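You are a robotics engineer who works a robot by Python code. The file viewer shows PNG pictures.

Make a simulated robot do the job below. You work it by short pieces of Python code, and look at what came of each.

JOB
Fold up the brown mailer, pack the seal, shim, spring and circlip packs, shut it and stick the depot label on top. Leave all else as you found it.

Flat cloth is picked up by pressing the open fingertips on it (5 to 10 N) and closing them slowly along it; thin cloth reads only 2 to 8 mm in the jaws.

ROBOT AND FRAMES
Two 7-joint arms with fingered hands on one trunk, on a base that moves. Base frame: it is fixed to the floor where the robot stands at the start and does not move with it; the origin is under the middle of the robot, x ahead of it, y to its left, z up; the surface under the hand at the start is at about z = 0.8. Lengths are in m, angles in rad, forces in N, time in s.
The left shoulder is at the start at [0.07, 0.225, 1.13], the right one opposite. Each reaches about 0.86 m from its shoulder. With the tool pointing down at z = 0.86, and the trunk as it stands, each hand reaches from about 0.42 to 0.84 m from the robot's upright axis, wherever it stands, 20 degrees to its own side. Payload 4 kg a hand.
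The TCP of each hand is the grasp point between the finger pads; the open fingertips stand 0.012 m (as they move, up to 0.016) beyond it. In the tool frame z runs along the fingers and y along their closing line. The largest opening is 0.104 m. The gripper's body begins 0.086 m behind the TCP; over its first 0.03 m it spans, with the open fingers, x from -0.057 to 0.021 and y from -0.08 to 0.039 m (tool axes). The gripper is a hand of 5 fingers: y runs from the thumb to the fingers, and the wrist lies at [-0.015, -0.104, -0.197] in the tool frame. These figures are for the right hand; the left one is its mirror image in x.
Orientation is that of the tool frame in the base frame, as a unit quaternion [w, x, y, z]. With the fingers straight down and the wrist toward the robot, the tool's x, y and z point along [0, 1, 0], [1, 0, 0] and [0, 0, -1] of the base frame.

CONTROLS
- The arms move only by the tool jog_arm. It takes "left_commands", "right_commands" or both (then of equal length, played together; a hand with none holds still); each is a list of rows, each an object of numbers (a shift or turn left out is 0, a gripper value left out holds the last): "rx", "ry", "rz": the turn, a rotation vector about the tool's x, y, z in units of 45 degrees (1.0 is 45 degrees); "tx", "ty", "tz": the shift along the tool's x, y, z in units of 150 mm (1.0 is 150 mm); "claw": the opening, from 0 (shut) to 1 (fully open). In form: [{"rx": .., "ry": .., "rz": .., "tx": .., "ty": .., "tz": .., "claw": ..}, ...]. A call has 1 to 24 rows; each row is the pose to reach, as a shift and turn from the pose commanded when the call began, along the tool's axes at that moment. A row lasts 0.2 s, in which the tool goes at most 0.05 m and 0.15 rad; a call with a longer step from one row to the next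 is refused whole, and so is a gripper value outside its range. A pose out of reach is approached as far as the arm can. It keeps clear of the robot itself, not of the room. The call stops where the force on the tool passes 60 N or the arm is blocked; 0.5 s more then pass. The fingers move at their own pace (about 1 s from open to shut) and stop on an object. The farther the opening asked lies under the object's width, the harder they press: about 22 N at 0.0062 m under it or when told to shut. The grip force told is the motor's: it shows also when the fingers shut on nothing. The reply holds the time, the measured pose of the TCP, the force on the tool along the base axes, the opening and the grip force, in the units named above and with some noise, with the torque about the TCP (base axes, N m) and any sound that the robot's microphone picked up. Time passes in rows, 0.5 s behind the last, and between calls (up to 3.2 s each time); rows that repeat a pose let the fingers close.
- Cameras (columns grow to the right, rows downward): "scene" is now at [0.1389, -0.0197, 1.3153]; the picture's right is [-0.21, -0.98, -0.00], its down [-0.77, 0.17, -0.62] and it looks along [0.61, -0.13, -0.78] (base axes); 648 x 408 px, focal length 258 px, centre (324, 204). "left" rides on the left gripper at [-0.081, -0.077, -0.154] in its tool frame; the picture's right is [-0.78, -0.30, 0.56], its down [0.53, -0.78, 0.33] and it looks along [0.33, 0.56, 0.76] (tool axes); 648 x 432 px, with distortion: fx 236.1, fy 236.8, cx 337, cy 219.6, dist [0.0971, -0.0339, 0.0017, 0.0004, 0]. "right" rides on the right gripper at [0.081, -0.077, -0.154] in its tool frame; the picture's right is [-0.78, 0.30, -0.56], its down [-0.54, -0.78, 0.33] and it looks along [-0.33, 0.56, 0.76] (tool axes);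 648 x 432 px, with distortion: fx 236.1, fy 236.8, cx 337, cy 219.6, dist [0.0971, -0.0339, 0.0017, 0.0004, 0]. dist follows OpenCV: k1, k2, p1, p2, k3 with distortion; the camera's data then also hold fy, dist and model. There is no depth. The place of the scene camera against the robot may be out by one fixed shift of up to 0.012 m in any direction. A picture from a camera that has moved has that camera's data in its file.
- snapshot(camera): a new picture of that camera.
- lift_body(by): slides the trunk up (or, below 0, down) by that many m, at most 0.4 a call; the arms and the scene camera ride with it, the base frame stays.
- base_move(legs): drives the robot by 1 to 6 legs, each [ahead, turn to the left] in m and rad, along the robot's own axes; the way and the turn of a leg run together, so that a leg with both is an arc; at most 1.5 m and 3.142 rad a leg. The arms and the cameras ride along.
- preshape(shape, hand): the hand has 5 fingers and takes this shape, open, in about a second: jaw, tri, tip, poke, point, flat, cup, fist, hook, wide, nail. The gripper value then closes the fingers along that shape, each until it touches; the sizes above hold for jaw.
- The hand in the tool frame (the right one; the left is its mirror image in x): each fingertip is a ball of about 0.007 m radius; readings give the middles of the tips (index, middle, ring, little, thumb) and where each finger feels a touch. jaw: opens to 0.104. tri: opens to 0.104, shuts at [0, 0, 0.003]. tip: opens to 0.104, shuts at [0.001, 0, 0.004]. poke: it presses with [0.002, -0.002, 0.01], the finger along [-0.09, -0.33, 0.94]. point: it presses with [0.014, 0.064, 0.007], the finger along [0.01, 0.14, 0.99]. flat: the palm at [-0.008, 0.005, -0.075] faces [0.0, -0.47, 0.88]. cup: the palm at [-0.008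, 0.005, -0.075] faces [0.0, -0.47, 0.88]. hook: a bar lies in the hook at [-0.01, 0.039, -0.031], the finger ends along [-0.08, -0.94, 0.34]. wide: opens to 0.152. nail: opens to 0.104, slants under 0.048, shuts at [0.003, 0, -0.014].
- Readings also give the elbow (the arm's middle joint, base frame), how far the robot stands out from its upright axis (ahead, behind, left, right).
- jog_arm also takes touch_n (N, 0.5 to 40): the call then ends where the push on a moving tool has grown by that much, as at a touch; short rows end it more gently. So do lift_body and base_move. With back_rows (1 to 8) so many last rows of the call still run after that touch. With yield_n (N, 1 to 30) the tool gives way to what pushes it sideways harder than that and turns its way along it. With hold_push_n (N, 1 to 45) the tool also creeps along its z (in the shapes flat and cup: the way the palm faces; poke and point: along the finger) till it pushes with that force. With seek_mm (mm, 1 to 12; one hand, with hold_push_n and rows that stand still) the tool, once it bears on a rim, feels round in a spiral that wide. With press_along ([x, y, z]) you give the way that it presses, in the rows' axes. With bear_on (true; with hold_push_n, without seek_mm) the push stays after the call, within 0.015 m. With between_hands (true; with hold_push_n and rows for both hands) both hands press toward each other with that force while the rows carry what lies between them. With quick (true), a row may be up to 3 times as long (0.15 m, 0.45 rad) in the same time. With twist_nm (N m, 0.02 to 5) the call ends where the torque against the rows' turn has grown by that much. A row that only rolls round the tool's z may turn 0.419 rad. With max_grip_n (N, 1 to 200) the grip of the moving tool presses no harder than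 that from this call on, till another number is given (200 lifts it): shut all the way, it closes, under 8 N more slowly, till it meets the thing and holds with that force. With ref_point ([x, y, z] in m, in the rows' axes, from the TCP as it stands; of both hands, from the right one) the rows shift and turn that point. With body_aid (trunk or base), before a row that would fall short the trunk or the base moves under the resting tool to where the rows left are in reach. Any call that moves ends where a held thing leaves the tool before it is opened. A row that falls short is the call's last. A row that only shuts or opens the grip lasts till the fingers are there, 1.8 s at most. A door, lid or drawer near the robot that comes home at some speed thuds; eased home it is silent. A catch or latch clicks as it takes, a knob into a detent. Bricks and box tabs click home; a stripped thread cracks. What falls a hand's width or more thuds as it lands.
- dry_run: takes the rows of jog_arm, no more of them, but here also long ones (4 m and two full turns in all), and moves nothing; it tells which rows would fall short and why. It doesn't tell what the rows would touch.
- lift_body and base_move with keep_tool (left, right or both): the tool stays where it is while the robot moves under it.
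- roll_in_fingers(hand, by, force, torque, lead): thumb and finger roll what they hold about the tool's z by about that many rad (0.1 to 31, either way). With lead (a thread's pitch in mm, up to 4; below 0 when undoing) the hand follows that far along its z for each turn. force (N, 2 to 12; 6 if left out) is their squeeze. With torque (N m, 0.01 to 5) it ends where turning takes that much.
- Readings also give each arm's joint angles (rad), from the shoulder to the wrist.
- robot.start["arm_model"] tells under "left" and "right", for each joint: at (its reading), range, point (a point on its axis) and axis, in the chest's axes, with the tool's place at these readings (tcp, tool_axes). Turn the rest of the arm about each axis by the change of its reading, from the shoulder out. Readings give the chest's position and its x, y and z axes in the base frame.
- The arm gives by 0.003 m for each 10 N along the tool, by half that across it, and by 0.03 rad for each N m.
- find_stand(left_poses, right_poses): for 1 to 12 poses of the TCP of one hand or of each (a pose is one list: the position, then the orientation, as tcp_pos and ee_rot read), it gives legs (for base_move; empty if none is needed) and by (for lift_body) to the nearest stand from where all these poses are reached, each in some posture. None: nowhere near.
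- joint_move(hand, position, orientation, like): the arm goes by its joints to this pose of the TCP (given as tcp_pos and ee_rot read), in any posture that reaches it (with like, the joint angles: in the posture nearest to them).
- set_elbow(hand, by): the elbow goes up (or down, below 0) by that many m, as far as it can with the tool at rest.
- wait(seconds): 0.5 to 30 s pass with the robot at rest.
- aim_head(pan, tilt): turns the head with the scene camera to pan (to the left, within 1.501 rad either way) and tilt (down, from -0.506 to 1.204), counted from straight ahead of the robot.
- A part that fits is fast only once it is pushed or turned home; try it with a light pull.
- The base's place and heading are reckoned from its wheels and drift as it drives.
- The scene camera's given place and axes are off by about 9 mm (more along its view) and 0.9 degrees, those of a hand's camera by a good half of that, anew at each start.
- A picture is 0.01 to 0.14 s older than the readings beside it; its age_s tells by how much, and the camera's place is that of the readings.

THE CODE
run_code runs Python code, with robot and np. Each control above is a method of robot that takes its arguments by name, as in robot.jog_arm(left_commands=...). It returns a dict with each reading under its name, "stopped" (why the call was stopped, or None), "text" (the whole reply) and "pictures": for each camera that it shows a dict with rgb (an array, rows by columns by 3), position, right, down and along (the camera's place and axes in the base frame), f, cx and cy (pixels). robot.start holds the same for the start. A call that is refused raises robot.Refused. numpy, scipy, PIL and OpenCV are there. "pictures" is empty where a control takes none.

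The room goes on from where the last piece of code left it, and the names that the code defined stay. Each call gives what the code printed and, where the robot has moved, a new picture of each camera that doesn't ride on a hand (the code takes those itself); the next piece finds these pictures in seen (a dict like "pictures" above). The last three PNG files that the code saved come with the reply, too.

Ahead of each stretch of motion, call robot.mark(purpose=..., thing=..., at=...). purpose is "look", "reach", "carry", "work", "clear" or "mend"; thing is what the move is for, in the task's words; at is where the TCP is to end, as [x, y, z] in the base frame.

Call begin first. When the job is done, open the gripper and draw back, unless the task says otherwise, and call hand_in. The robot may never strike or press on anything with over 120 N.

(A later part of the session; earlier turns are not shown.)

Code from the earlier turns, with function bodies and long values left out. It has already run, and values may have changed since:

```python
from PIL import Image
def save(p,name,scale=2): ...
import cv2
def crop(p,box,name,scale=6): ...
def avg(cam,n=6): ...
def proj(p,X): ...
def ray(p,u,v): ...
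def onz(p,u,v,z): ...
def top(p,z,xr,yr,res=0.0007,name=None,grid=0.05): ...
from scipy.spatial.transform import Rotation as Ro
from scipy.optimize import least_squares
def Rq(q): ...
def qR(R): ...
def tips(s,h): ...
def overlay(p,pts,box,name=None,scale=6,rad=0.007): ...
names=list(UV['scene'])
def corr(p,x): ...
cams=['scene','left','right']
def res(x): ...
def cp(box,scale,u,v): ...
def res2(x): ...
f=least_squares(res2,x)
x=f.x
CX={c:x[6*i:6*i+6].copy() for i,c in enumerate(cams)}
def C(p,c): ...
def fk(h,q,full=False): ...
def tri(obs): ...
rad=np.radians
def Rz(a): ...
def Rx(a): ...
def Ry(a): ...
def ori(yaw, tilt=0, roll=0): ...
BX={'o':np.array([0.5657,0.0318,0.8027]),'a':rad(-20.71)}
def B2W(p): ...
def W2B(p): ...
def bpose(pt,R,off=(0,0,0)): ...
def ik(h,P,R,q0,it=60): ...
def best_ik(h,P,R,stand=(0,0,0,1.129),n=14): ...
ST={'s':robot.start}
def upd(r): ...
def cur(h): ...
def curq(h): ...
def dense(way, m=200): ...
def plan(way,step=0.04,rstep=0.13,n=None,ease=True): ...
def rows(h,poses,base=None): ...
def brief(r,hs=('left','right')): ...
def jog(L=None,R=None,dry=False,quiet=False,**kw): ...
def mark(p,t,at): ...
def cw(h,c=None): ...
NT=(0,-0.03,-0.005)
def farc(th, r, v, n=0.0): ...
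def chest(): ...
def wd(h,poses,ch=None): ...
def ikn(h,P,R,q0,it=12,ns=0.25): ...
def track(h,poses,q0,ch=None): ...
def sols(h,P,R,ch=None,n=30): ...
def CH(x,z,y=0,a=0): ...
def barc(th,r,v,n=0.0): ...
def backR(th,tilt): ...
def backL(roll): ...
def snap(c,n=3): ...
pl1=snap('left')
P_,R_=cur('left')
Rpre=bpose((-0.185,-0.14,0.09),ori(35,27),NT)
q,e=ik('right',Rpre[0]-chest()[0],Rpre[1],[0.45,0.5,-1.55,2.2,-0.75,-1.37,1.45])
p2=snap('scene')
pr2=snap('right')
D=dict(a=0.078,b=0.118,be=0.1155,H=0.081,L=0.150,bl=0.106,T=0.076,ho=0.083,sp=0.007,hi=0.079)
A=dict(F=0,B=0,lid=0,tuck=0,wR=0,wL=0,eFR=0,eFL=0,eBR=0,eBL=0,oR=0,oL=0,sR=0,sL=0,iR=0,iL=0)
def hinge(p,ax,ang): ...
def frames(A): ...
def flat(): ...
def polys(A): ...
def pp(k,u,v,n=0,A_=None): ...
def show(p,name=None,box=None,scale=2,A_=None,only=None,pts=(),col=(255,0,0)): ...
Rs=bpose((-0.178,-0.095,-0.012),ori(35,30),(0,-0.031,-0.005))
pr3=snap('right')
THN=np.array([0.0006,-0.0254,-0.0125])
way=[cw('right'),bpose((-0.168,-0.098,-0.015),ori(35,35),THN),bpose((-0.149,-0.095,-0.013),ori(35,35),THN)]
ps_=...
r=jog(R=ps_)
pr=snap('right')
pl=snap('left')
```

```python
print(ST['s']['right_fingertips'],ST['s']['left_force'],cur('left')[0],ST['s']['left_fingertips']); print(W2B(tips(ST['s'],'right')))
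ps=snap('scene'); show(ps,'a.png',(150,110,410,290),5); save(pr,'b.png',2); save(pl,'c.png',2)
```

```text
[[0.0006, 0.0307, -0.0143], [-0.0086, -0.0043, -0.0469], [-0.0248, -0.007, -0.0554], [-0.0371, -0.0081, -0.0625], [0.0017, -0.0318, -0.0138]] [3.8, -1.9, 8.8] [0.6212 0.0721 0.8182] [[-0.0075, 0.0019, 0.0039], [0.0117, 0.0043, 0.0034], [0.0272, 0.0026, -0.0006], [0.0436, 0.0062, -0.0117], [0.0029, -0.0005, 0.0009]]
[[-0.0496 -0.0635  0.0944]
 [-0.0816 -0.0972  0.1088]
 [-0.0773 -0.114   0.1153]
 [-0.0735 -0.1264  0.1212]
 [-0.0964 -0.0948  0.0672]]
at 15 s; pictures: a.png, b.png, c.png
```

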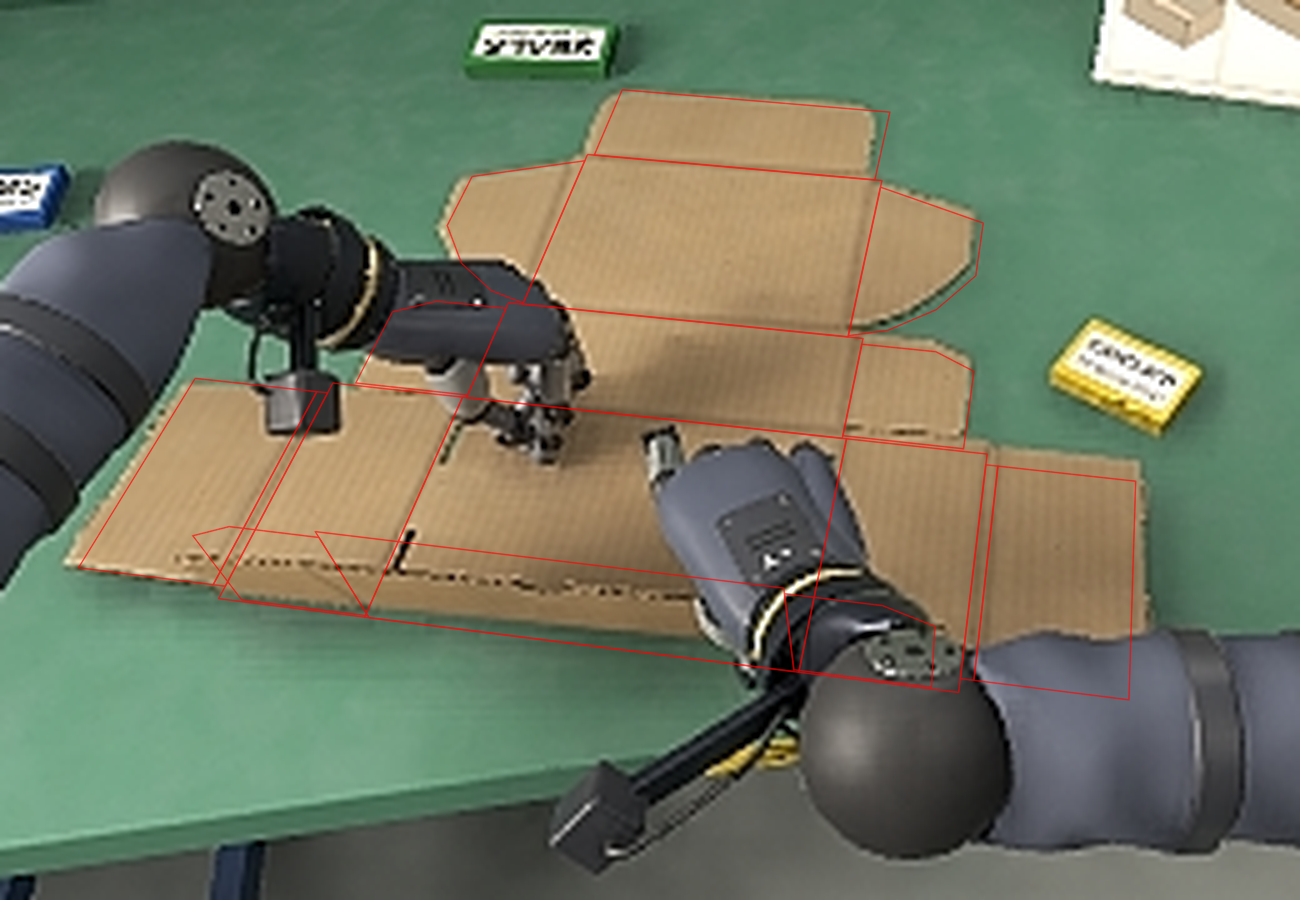

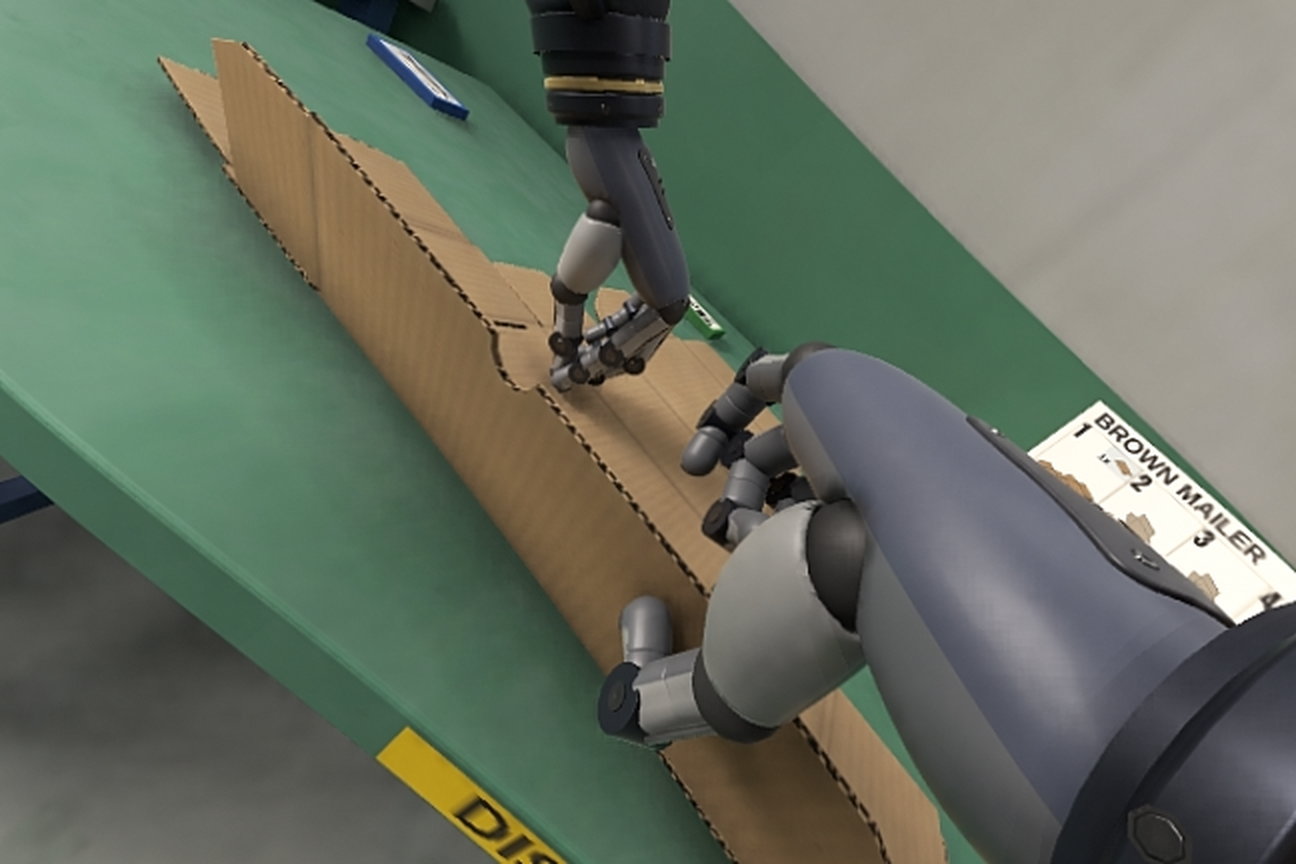

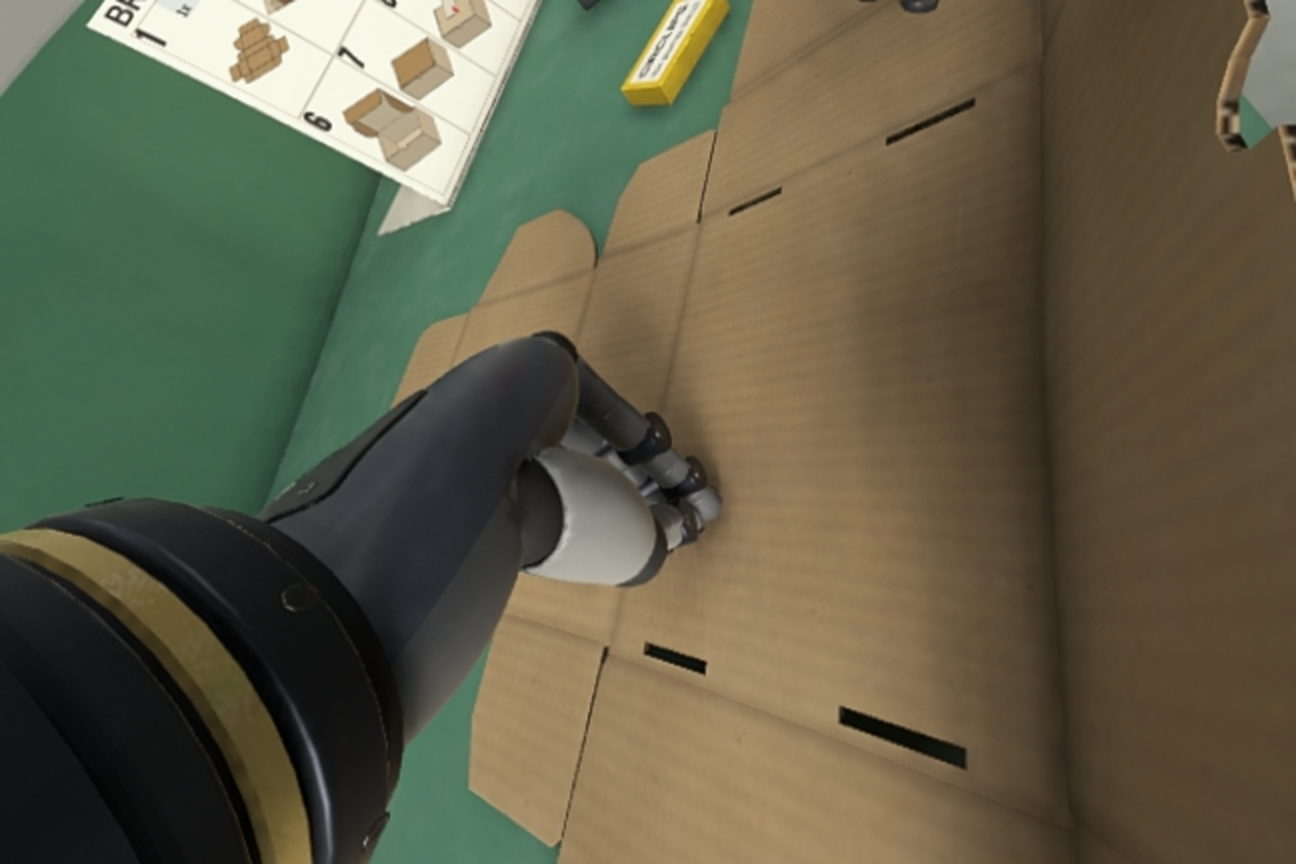

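```python
def fit(obs,free,pose=True,tilt=False,apply=True):
    # obs: (picture, uv, panel, (u,v[,n]))
    def unpack(x):
        A2=dict(A); A2.update(dict(zip(free,x[6:]))); return A2
    def r(x):
        A2=unpack(x); M=frames(A2); Rw=Rz(BX['a']+x[2])@Ry(x[4])@Rx(x[5]); o=BX['o']+[x[0],x[1],x[3]]; out=[]
        for p,uv,k,pt in obs:
            X=o+Rw@(M[k]@[pt[0],pt[1],pt[2] if len(pt)>2 else 0,1])[:3]; out+=list(proj(p,X)-uv)
        w=(1/0.05 if pose else 1e5); wt=(1/0.05 if tilt else 1e5)
        return np.r_[out,x[0]*w,x[1]*w,x[2]*w*0.1,x[3]*wt,x[4]*wt*0.1,x[5]*wt*0.1,(x[6:]-[A[k] for k in free])/100]
    f=least_squares(r,np.r_[np.zeros(6),[A[k] for k in free]],x_scale=np.r_[[0.001]*2,0.01,0.001,0.01,0.01,[1.]*len(free)],loss='soft_l1'); x=f.x
    print('shift',x[[0,1,3]],'yaw,pitch,roll',np.degrees(x[[2,4,5]]).round(1),dict(zip(free,x[6:].round(1))),'res',np.round(f.fun[:2*len(obs)],1))
    if apply:
        A.update(unpack(x))
        if pose: BX['o']=BX['o']+[x[0],x[1],0]; BX['a']+=x[2]
    return x
def o2(p,u,v,k,pt,box=(0,0),sc=2): return (p,cp(box,sc,u+0.5,v+0.5),k,pt)
ob=[o2(pl,645,650,'base',(0.056,0.112)),o2(pl,705,667,'base',(0.025,0.112)),o2(pl,840,716,'base',(-0.025,0.112)),o2(pl,966,757,'base',(-0.056,0.112)),o2(pl,730,211,'base',(0.056,-0.112)),o2(pl,781,190,'base',(0.025,-0.112)),o2(pl,887,141,'base',(-0.025,-0.112)),o2(pl,974,102,'base',(-0.056,-0.112)),
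o2(pr,312,115,'F',(-0.159,0.1155)),o2(pr,318,290,'base',(-0.078,0.1155,-0.003)),o2(pr,160,57,'iL',(-0.07,0.287)),o2(pr,515,352,'F',(-0.159,0.0)),o2(ps,1140,461,'iR',(0.07,-0.287),(150,110),5),o2(ps,66,563,'iL',(-0.07,0.287),(150,110),5)]
fit(ob,['F'],tilt=True)
r=jog(R=[bpose(farc(th,0.068,-0.092,0.0105),ori(35,26),THN) for th in (75,60,48,40)])
pr=snap('right'); ps=snap('scene'); A['F']=45; show(pr,'a.png',scale=2); print(ST['s']['left_force'],cur('left')[0])
```

```text
shift [ 0.0037 -0.006   0.0061] yaw,pitch,roll [2.3 5.1 0.8] {'F': np.float64(64.6)} res [-0.6 -0.2 -0.1  1.2  0.8  0.   0.8  1.5 -0.3  1.3 -0.1  0.   0.1 -0.2 -0.1 -0.8 -0.2 -1.3  5.5  3.7  4.9  1.   0.7  7.1 -0.6  0.4  0.9 -0.5]
t 16.5 stopped: None
  right W [ 0.4403 -0.0118  0.8374] B [-0.1106 -0.0765  0.0347] F [-0.5, -0.1, 0.4] w 0.0478 g 0.0 q [ 0.56  0.56 -1.44  2.09 -0.43 -1.23  1.34] elb [0.2249, -0.3832, 0.9755]
  * left_still pressing with 10
  * right joints allow a turn about the tool's z of [1.571, -1.745]
[0.7, -1.1, 8.4] [0.6197 0.0728 0.8146]
at 17 s; pictures: scene, a.png
```

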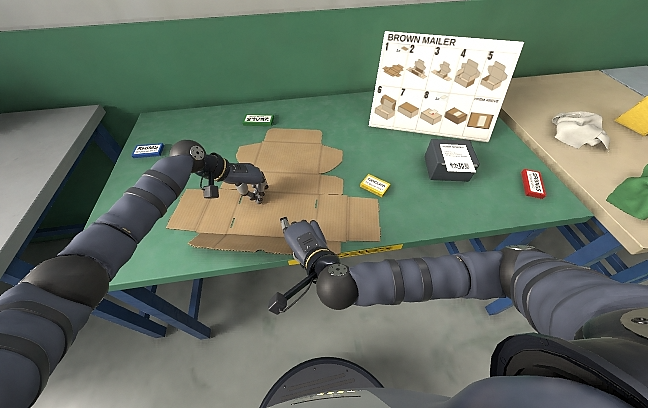

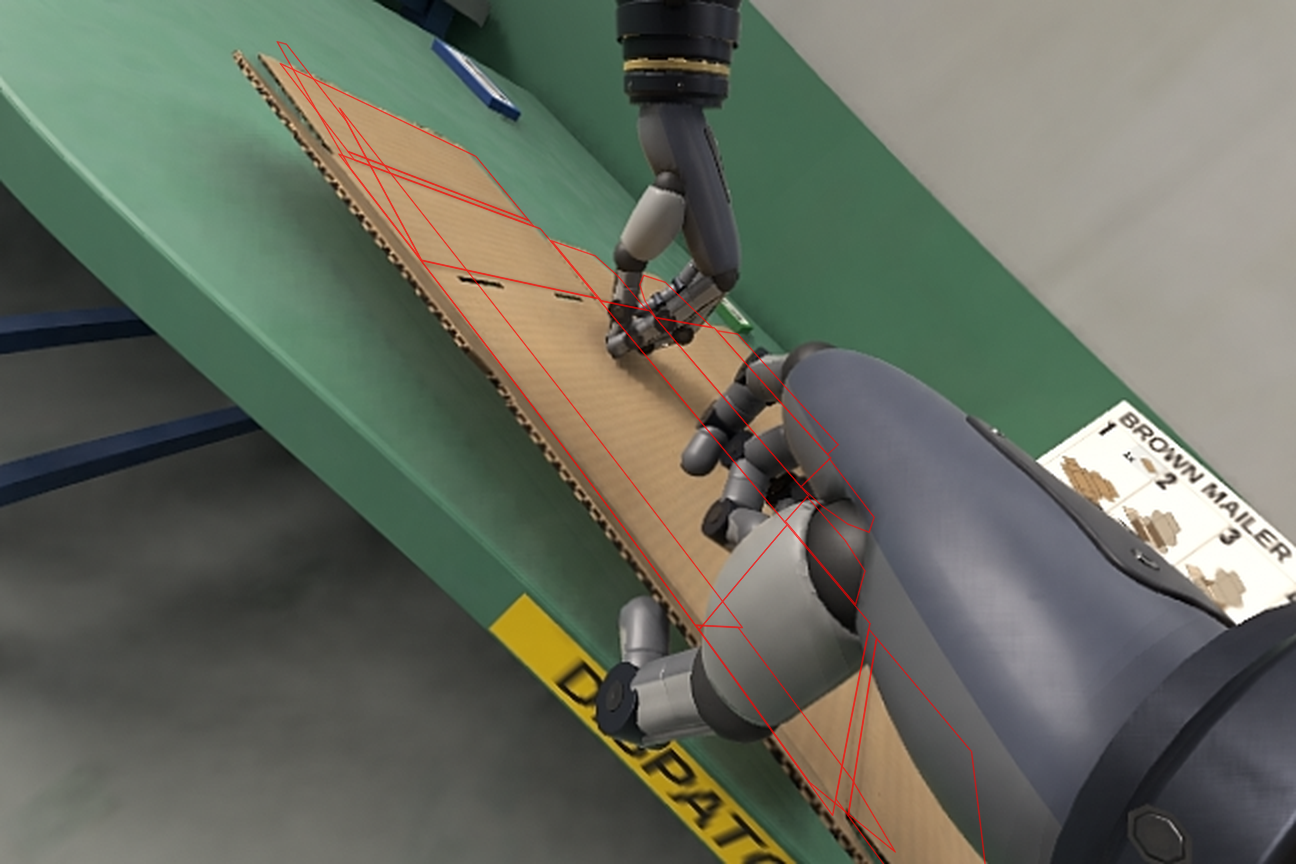

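```python
def uncorr(p,x):
    q=dict(p); B2=np.stack([p['right'],p['down'],p['along']],1); B=B2@Ro.from_rotvec(x[3:6]).as_matrix().T
    q['right'],q['down'],q['along']=B.T; q['position']=p['position']-B@x[:3]; return q
extra=[('left',uncorr(pl1,CX['left']),1.8,dict(sLB1=(586,579),sLB2=(643,597),sLF1=(762,640),sLF2=(868,679),sRB1=(668,195),sRB2=(717,179),sRF1=(814,149),sRF2=(892,122),cLB=(549,578),cLF=(962,732),cRB=(639,198),cRF=(957,92))),
('right',uncorr(pr2,CX['right']),2,dict(iLF=(294,153),iLB=(458,209),sLF2=(442,319),sLF1=(477,321),sRF2=(629,559),sRF1=(653,543),iRF=(818,838),iRB=(850,682))),
('right',uncorr(pr3,CX['right']),2,dict(iLF=(356,75),iLB=(520,166),sLF2=(535,261),sLF1=(566,272),sLB2=(606,285),sLB1=(628,293))),
('scene',uncorr(p2,CX['scene']),2.2,dict(sLB1=(529,432),sLB2=(523,447),sLF1=(510,479),sLF2=(502,499),sRB1=(695,446),sRB2=(692,466),iLF=(364,493),iRB=(833,452),iRF=(830,549),wR1=(761,340),tR=(718,326)))]
FT2=[('right',uncorr(pr3,CX['right']),np.array([0.3955,0.0143,0.8013]),None)]
def res3(x):
    r=list(res2(x)); pts=x[19:].reshape(-1,3)
    for c,p,sc,d in extra:
        i=cams.index(c); q=corr(p,x[6*i:6*i+6])
        for k,uv in d.items(): r+=list((proj(q,pts[names.index(k)])-cp((0,0),sc,uv[0]+.5,uv[1]+.5))/0.7)
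    r.append((x[18]-0.803)/0.001)
    return np.array(r)
f=least_squares(res3,f.x if len(f.x)>50 else x,loss='soft_l1'); x=f.x
print(x[:18].reshape(3,6),x[18],f.cost); print(np.round(f.fun[-75:],1))
CXold={k:v.copy() for k,v in CX.items()}
PT={k:pt for k,pt in zip(names,x[19:].reshape(-1,3))}
cen=np.mean([PT[k] for k in ['sRB1','sRB2','sRF1','sRF2','sLB1','sLB2','sLF1','sLF2']],0)
ey=np.mean([PT['sL'+k]-PT['sR'+k] for k in ['B1','B2','F1','F2']],0); ey[2]=0; ey/=np.linalg.norm(ey); ex=np.cross(ey,[0,0,1])
print(cen,np.degrees(np.arctan2(ex[1],ex[0])))
print({k:tuple(np.round([(PT[k]-cen)@ex*1000,(PT[k]-cen)@ey*1000],1).tolist()) for k in names})
CX={c:x[6*i:6*i+6].copy() for i,c in enumerate(cams)}
ps=snap('scene');pl=snap('left');pr=snap('right'); A['F']=33
show(ps,'a.png',(150,110,410,290),5); show(pl,'b.png',scale=2);
```

```text
[[ 0.0087  0.0139  0.0029 -0.0172 -0.0089  0.0028]
 [-0.0072  0.0042 -0.0028  0.0017  0.0034 -0.0096]
 [ 0.0084 -0.0012  0.0112  0.0017  0.0029  0.0006]] 0.8035983532422706 49.93738820498481
[ 0.1  0.1  0.1  0.6  0.   0.7 -0.4  0.  -0.6  0.3 -0.5  0.2  0.3 -0.5  0.1  0.6  0.2 -0.2 -0.1 -0.1  0.2  0.3  0.5 -1.1 -0.5  0.1 -0.5 -0.  -0.7
 -0.9 -0.3  0.3 -0.6 -0.8 -1.4 -1.1 -0.   1.1  0.2  0.   1.2  1.3 -0.5 -0.3  1.3  0.7  1.8  0.2  1.6  0.5  0.3 -0.7  1.9 -1.6  0.8  0.5  0.5 -0.4
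 -0.2  0.2  0.1  0.8 -0.3  0.2 -0.1  0.1 -0.9  0.7 -0.5 -0.2  0.6  0.1 -1.5 -2.9  0.6]
[0.5642 0.0305 0.8036] -20.34001931131323
{'sRB1': (56.1, -111.6), 'sRB2': (24.9, -112.1), 'sRF1': (-25.0, -111.5), 'sRF2': (-56.0, -111.8), 'sLB1': (56.2, 111.9), 'sLB2': (24.7, 111.5), 'sLF1': (-24.7, 111.8), 'sLF2': (-56.1, 111.7), 'cRB': (77.3, -116.3), 'cRF': (-78.1, -118.1), 'cLF': (-78.1, 116.3), 'cLB': (78.5, 116.7), 'hR': (159.3, -108.3), 'hL': (159.7, 105.5), 'wR1': (275.8, -179.9), 'wR2': (224.8, -181.1), 'eRBa': (140.4, -186.8), 'eRBb': (153.7, -162.4), 'iRB': (69.3, -289.0), 'iRF': (-69.0, -288.9), 'oRB': (77.7, -200.7), 'oRF': (-76.5, -201.2), 'iLF': (-70.3, 286.8), 'iLB': (68.8, 282.3), 'tR': (311.2, -103.0), 'tL': (309.2, 98.9)}
at 17 s; pictures: a.png, b.png
```

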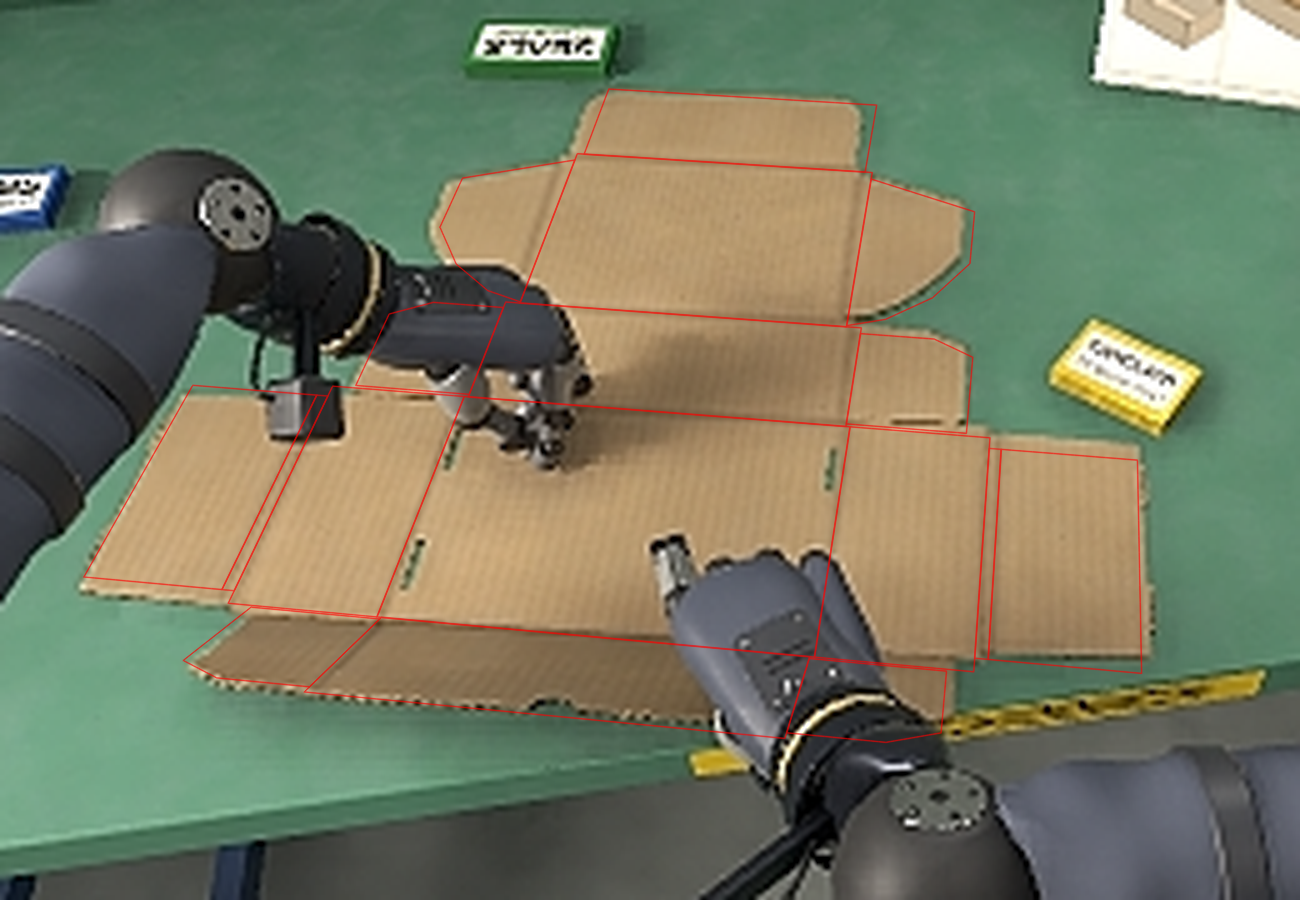

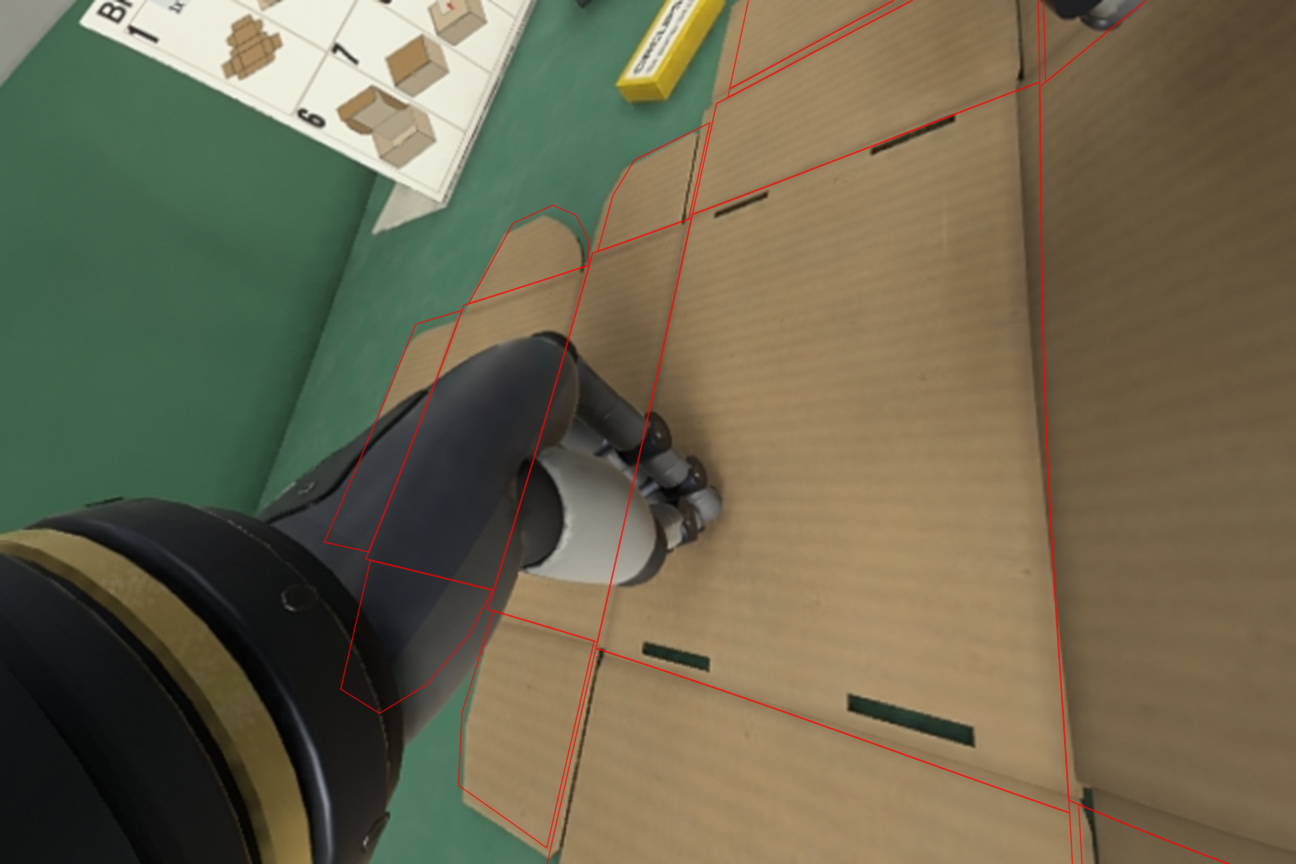

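```python
sb=((150,110),5)
BX['o'][2]=0.8033
ob=[o2(pl,644,648,'base',(0.056,0.1117)),o2(pl,709,665,'base',(0.025,0.1117)),o2(pl,849,702,'base',(-0.025,0.1117)),o2(pl,974,738,'base',(-0.056,0.1117)),o2(pl,716,214,'base',(0.056,-0.1117)),o2(pl,767,195,'base',(0.025,-0.1117)),o2(pl,872,151,'base',(-0.025,-0.1117)),o2(pl,955,118,'base',(-0.056,-0.1117)),
o2(pr,236,54,'eFL',(-0.141,0.187)),o2(pr,468,347,'F',(-0.159,0.012)),o2(pr,499,378,'F',(-0.159,-0.012)),o2(pr,459,279,'base',(-0.056,0.1117)),o2(pr,502,287,'base',(-0.025,0.1117)),o2(pr,258,55,'iL',(-0.07,0.288)),
o2(ps,80,590,'iL',(-0.07,0.288),*sb),o2(ps,1140,444,'iR',(0.07,-0.288),*sb),o2(ps,1147,654,'iR',(-0.07,-0.288),*sb),o2(ps,964,203,'wR',(0.275,-0.18),*sb),o2(ps,552,713,'F',(-0.159,0),*sb)]
fit(ob,['F']); print(BX['o'],np.degrees(BX['a']))
```

```text
shift [ 0.0001 -0.0011 -0.    ] yaw,pitch,roll [ 2.1 -0.  -0. ] {'F': np.float64(33.9)} res [-0.6 -0.1 -0.3 -0.2  0.4  0.4 -0.4 -0.4 -0.3  0.1  0.4 -0.7  0.4  0.2  0.   0.1 -0.6 -2.2 -0.7 -0.4  5.6 11.5  0.3 -1.3  0.1 -1.6  1.4 -0.3 -0.2
  0.3 -0.9  0.1  0.5  0.1 -0.5  0.   0.4 -0.3]
[0.5695 0.0246 0.8033] -16.353420940314173
at 17 s; pictures: none, as the robot has not moved
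```

```python
THN=np.array([0.0017,-0.0318,-0.0138])
mark('work','brown mailer front wall',bpose(farc(124,0.068,-0.045,0.011),ori(33,8),THN)[0])
r=jog([cw('left')]*4,hold_push_n=20,bear_on=True); print(r['left_fingertips'])
ps_=[bpose(farc(31,0.068,-0.065,0.011),ori(33,26),THN),bpose(farc(33,0.068,-0.047,0.011),ori(33,26),THN)]+[bpose(farc(th,0.068,-0.045,0.011),ori(33,26-(th-34)/5),THN) for th in (45,60,75,90,104,116,124)]
print(wd('right',ps_))
r=jog(R=ps_); print(r['right_fingertips'],ST['s']['left_force'],W2B(tips(ST['s'],'right')[4]))
A['F']=122
pr=snap('right'); ps=snap('scene'); show(pr,'a.png',scale=2); show(ps,'b.png',(150,110,410,290),4);
```

```text
t 17.5 stopped: None
  left W [0.6202 0.0721 0.8138] B [0.0353 0.0598 0.0105] F [0.6, -2.0, 19.1] w 0.0 g 21.5 q [ 0.9   0.31 -0.9   1.    1.35 -1.12 -0.98] elb [0.3277, 0.3125, 1.0294]
  * left_mean force [0.39, -0.81, 15.52]
  * left_still pressing with 20
  * left_touch [[-0.0036, 0.0027, 0.0077], None, None, None, None]
  * right_mean force [0.05, -0.21, -0.16]
  * left joints allow a turn about the tool's z of [0.524, -2.793]
[[-0.0065, 0.0009, 0.0031], [0.0117, 0.0043, 0.0034], [0.0272, 0.0026, -0.0006], [0.0436, 0.0062, -0.0117], [0.002, 0.001, 0.0006]]
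[0.38 0.39 0.38 0.38 0.39 0.4  0.41 0.43 0.44]
t 19.8 stopped: None
  right W [0.5417 0.0051 0.8595] B [-0.0212 -0.0266  0.0562] F [-3.2, -0.2, 0.6] w 0.0468 g 0.0 q [ 0.85  0.4  -1.27  1.78  0.27 -1.22  1.03] elb [0.3061, -0.3348, 1.0217]
  * left_still pressing with 20
  * left_touch [[-0.0048, 0.0012, 0.0069], None, None, None, None]
  * right_touch [None, None, None, None, [-0.0018, -0.0259, -0.0062]]
  * right joints allow a turn about the tool's z of [1.396, -3.665]
[[0.0006, 0.0307, -0.0143], [-0.0086, -0.0043, -0.0469], [-0.0248, -0.007, -0.0554], [-0.0371, -0.0081, -0.0625], [0.0018, -0.0305, -0.0151]] [0.5, -1.9, 18.7] [-0.0492 -0.0428  0.0669]
at 20 s; pictures: scene, a.png, b.png
```

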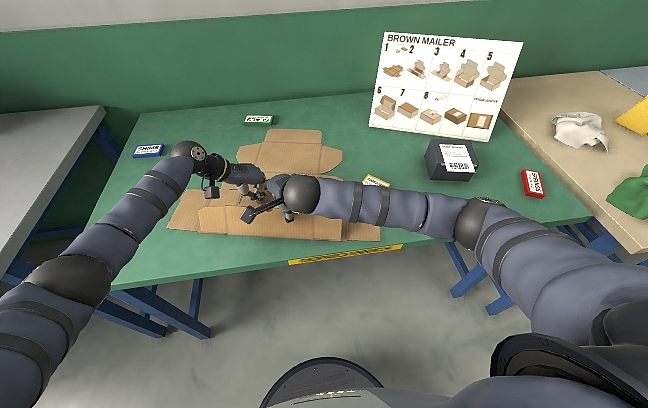

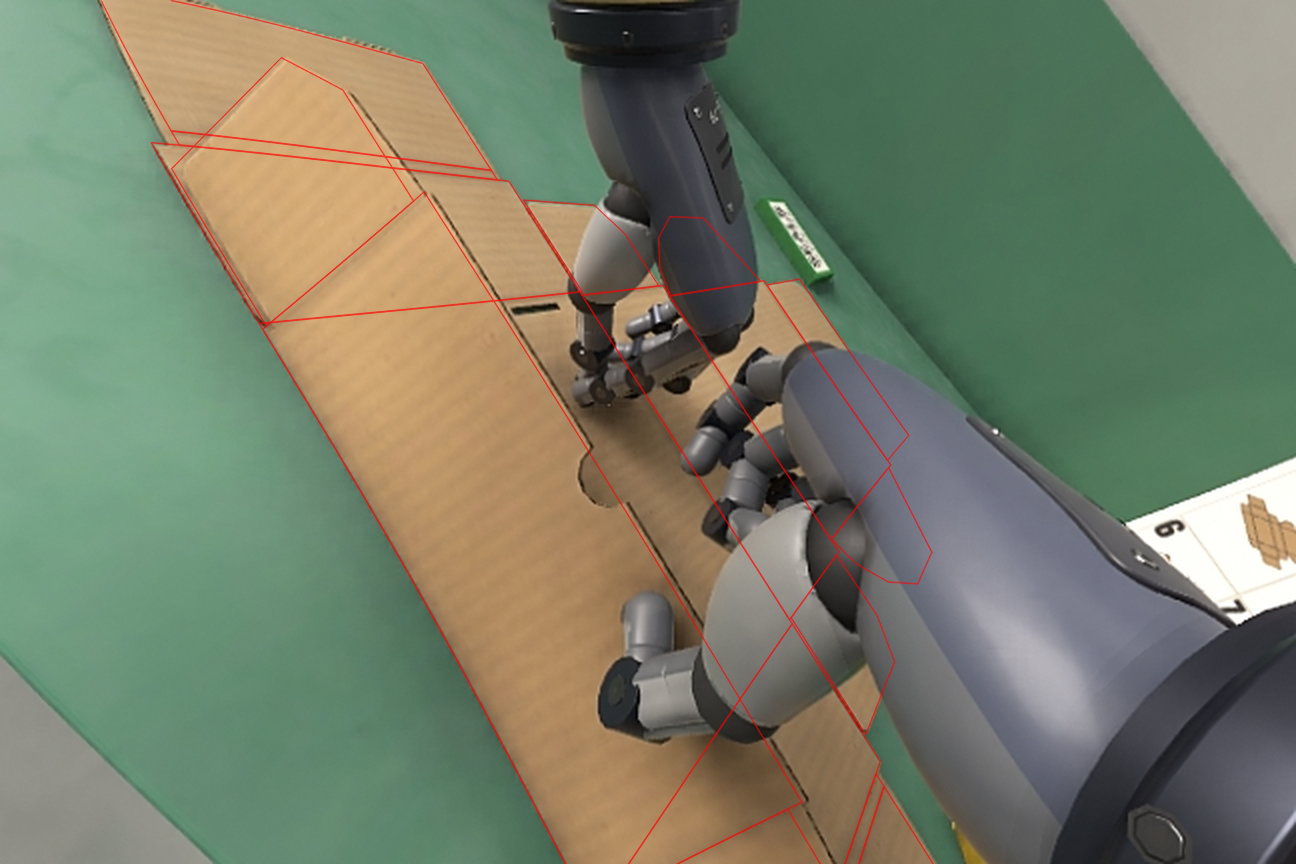

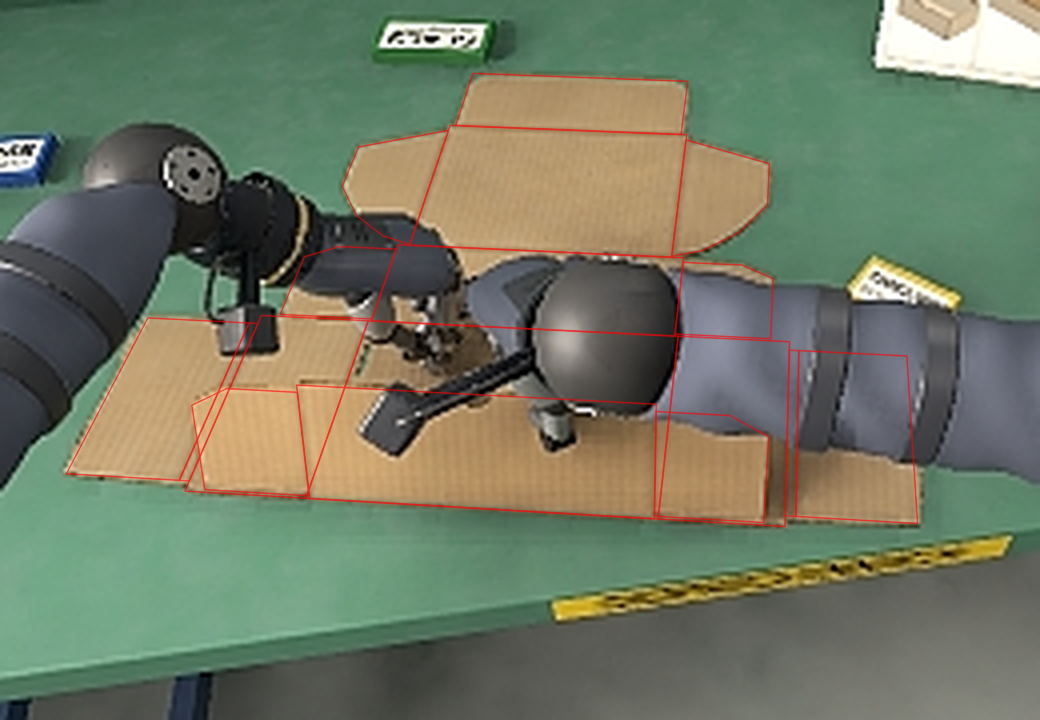

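```python
ps_=[bpose(farc(th,r_,-0.045,0.011),ori(33,t_),THN) for th,r_,t_ in ((114,0.068,9),(100,0.068,10),(86,0.070,11),(74,0.076,12))]
mark('clear','brown mailer front wall',ps_[-1][0])
r=jog(R=ps_); A['F']=90
pr=snap('right'); show(pr,'a.png',scale=2);
```

```text
t 21.9 stopped: None
  right W [0.4853 0.0203 0.8633] B [-0.0796 -0.0279  0.06  ] F [-0.4, 0.3, 0.6] w 0.0478 g 0.1 q [ 0.77  0.4  -1.33  1.96  0.07 -1.35  1.15] elb [0.2889, -0.3338, 0.9988]
  * left_still pressing with 20
  * left_touch [[-0.0039, 0.0013, 0.0071], None, None, None, None]
  * right_touch [None, None, None, None, [-0.0034, -0.0262, -0.0153]]
  * right joints allow a turn about the tool's z of [1.047, -4.189]
at 22 s; pictures: scene, a.png
```

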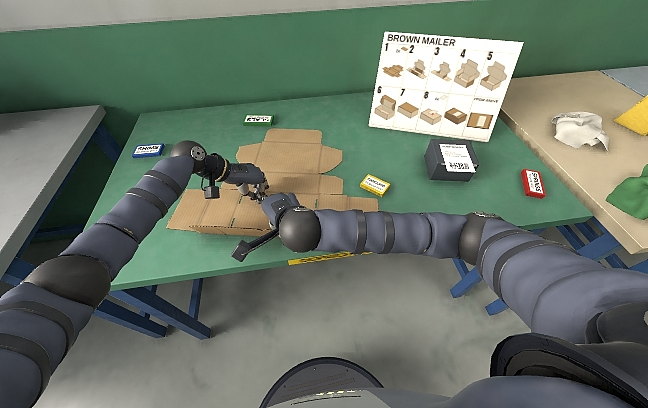

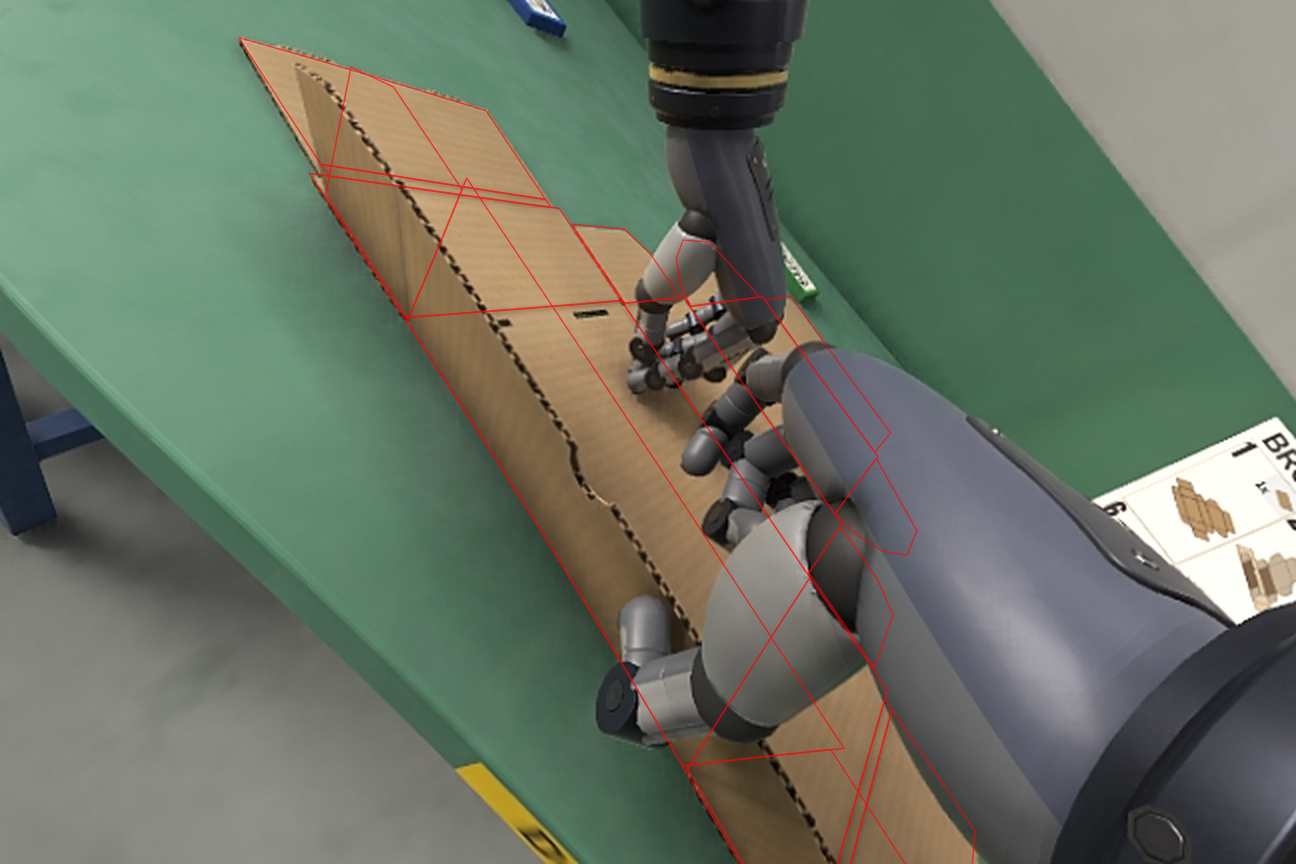

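```python
ps_=[bpose(farc(th,0.072,-0.05,0.011),ori(33,14),THN) for th in (66,58)]
r=jog(R=ps_); A['F']=68
pr=snap('right'); show(pr,'a.png',(100,0,450,432),scale=2.5,only=['F','eFL','base']);
```

```text
t 22.7 stopped: None
  right W [0.4681 0.0196 0.8551] B [-0.0959 -0.0334  0.0518] F [0.8, 0.2, 0.0] w 0.0479 g 0.1 q [ 0.71  0.42 -1.36  2.   -0.02 -1.34  1.19] elb [0.2738, -0.3446, 0.9903]
  * left_still pressing with 20
  * left_touch [[-0.0036, 0.0026, 0.0072], None, None, None, None]
  * right joints allow a turn about the tool's z of [1.222, -1.222]
at 23 s; pictures: scene, a.png
```

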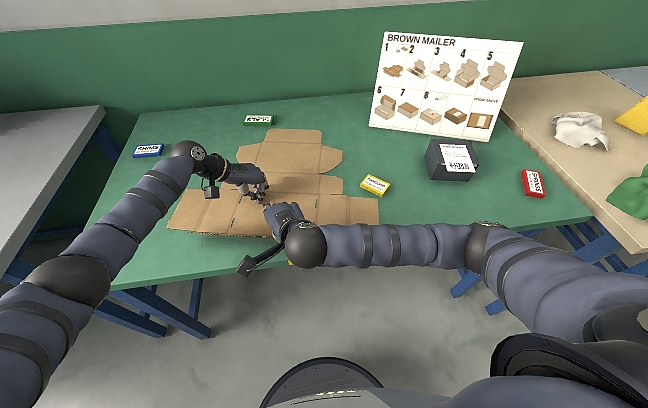

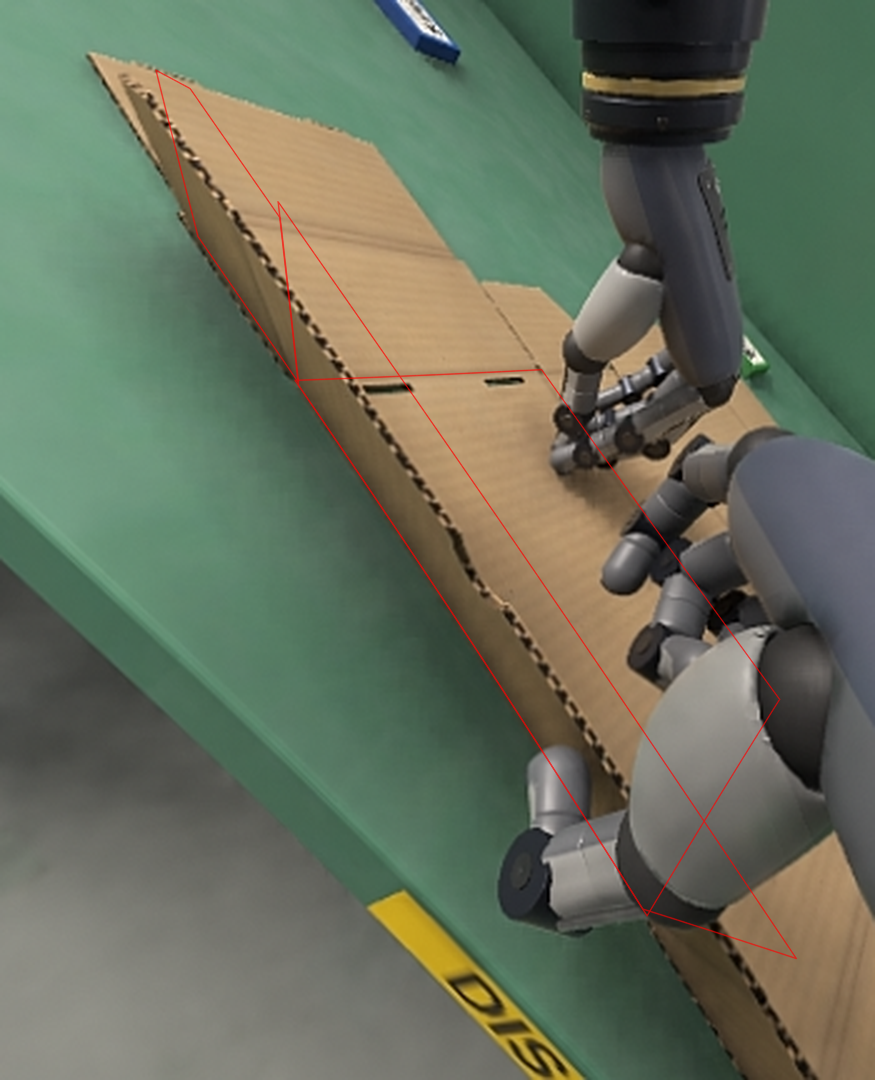

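```python
b_=((100,0),2.5)
fit([o2(pr,452,528,'F',(-0.159,0.0115,-0.0015),*b_),o2(pr,509,607,'F',(-0.159,-0.0115,-0.0015),*b_),o2(pr,123,76,'eFL',(-0.141,0.187,-0.0015),*b_)],['F'],pose=False)
def fp(th,r_=0.066,t_=None): return bpose(farc(th,r_,-0.052,0.011),ori(33,t_ if t_ is not None else 12),THN)
mark('work','brown mailer front wall',fp(172)[0])
r=jog(R=[fp(th) for th in (68,85,103,120)],quiet=True)
r=jog(R=[fp(th,0.064) for th in (128,137,146,155,164,172)],touch_n=7); print(r['right_fingertips'],W2B(tips(ST['s'],'right')[4]),r['right_torque'])
A['F']=170; pr=snap('right'); show(pr,'a.png',(100,0,450,432),scale=2.5,only=['F','eFL','base']);
```

```text
shift [ 0. -0. -0.] yaw,pitch,roll [-0. -0. -0.] {'F': np.float64(61.1)} res [ 1.6  1.1 -1.  -0.7 -0.3 -1.2]
t 25.8 stopped: stopped in row 4 (right hand): the force on the tool changed by as much as was asked; the commanded pose now lies on the row's line, as far along as the tool got
  right W [ 0.5519 -0.0066  0.8483] B [-0.0081 -0.0349  0.045 ] F [-4.7, 2.2, 2.7] w 0.0469 g 0.1 q [ 0.82  0.44 -1.28  1.76  0.18 -1.13  1.06] elb [0.2988, -0.3478, 1.0132]
  * left_still pressing with 20
  * left_touch [[-0.0053, 0.002, 0.0066], None, None, None, None]
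  * right_touch [None, None, None, None, [-0.0014, -0.026, -0.0064]]
  * right joints allow a turn about the tool's z of [1.571, -1.047]
  * stopped in row 4 (right hand) the force on the tool changed by as much as was asked; the commanded pose now lies on the row's line, as far along as the tool got
[[0.0006, 0.0307, -0.0143], [-0.0086, -0.0043, -0.0469], [-0.0248, -0.007, -0.0554], [-0.0371, -0.0081, -0.0625], [0.0006, -0.0312, -0.0151]] [-0.0366 -0.0529  0.0533] [0.01, 0.04, -0.13]
at 26 s; pictures: scene, a.png
```

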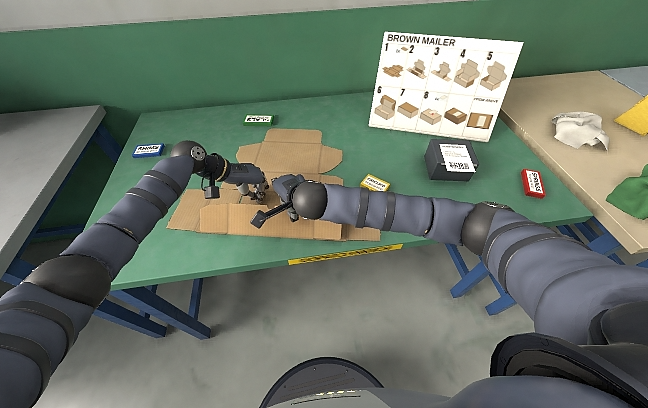

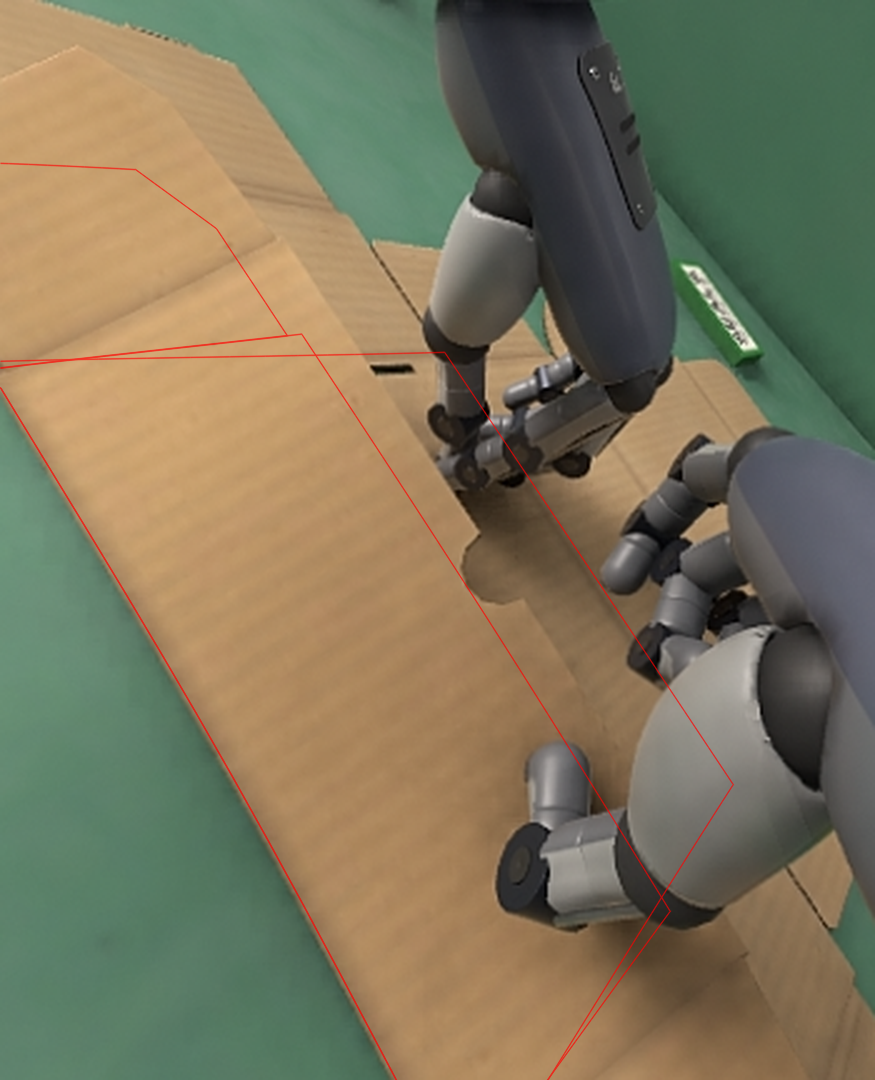

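```python
def FB(h,key='_force'): return np.array(ST['s'][h+key])@Rz(BX['a'])
b_=((100,0),2.5)
fit([o2(pr,484,535,'F',(-0.159,0.0115,-0.003),*b_),o2(pr,525,599,'F',(-0.159,-0.0115,-0.003),*b_),o2(pr,78,46,'eFL',(-0.141,0.187,-0.003),*b_),o2(pr,283,236,'F',(-0.159,0.1155,-0.003),*b_)],['F'],pose=False)
for i in range(2):
    r=upd(robot.wait(seconds=1.5)); print(r['t'],FB('right'),r.get('right_mean force'),W2B(tips(ST['s'],'right')[4]))
```

```text
shift [ 0. -0.  0.] yaw,pitch,roll [0. 0. 0.] {'F': np.float64(140.3)} res [-3.7 -1.6 -2.2  0.3  3.6  5.8 -2.2 -1.2]
27.2 [-3.8756  2.1977  3.6   ] [-2.83, 2.42, 3.01] [-0.0354 -0.0516  0.053 ]
28.8 [-3.1706  1.5708  2.6   ] [-2.14, 2.57, 3.59] [-0.0352 -0.0516  0.0532]
at 29 s; pictures: scene
```

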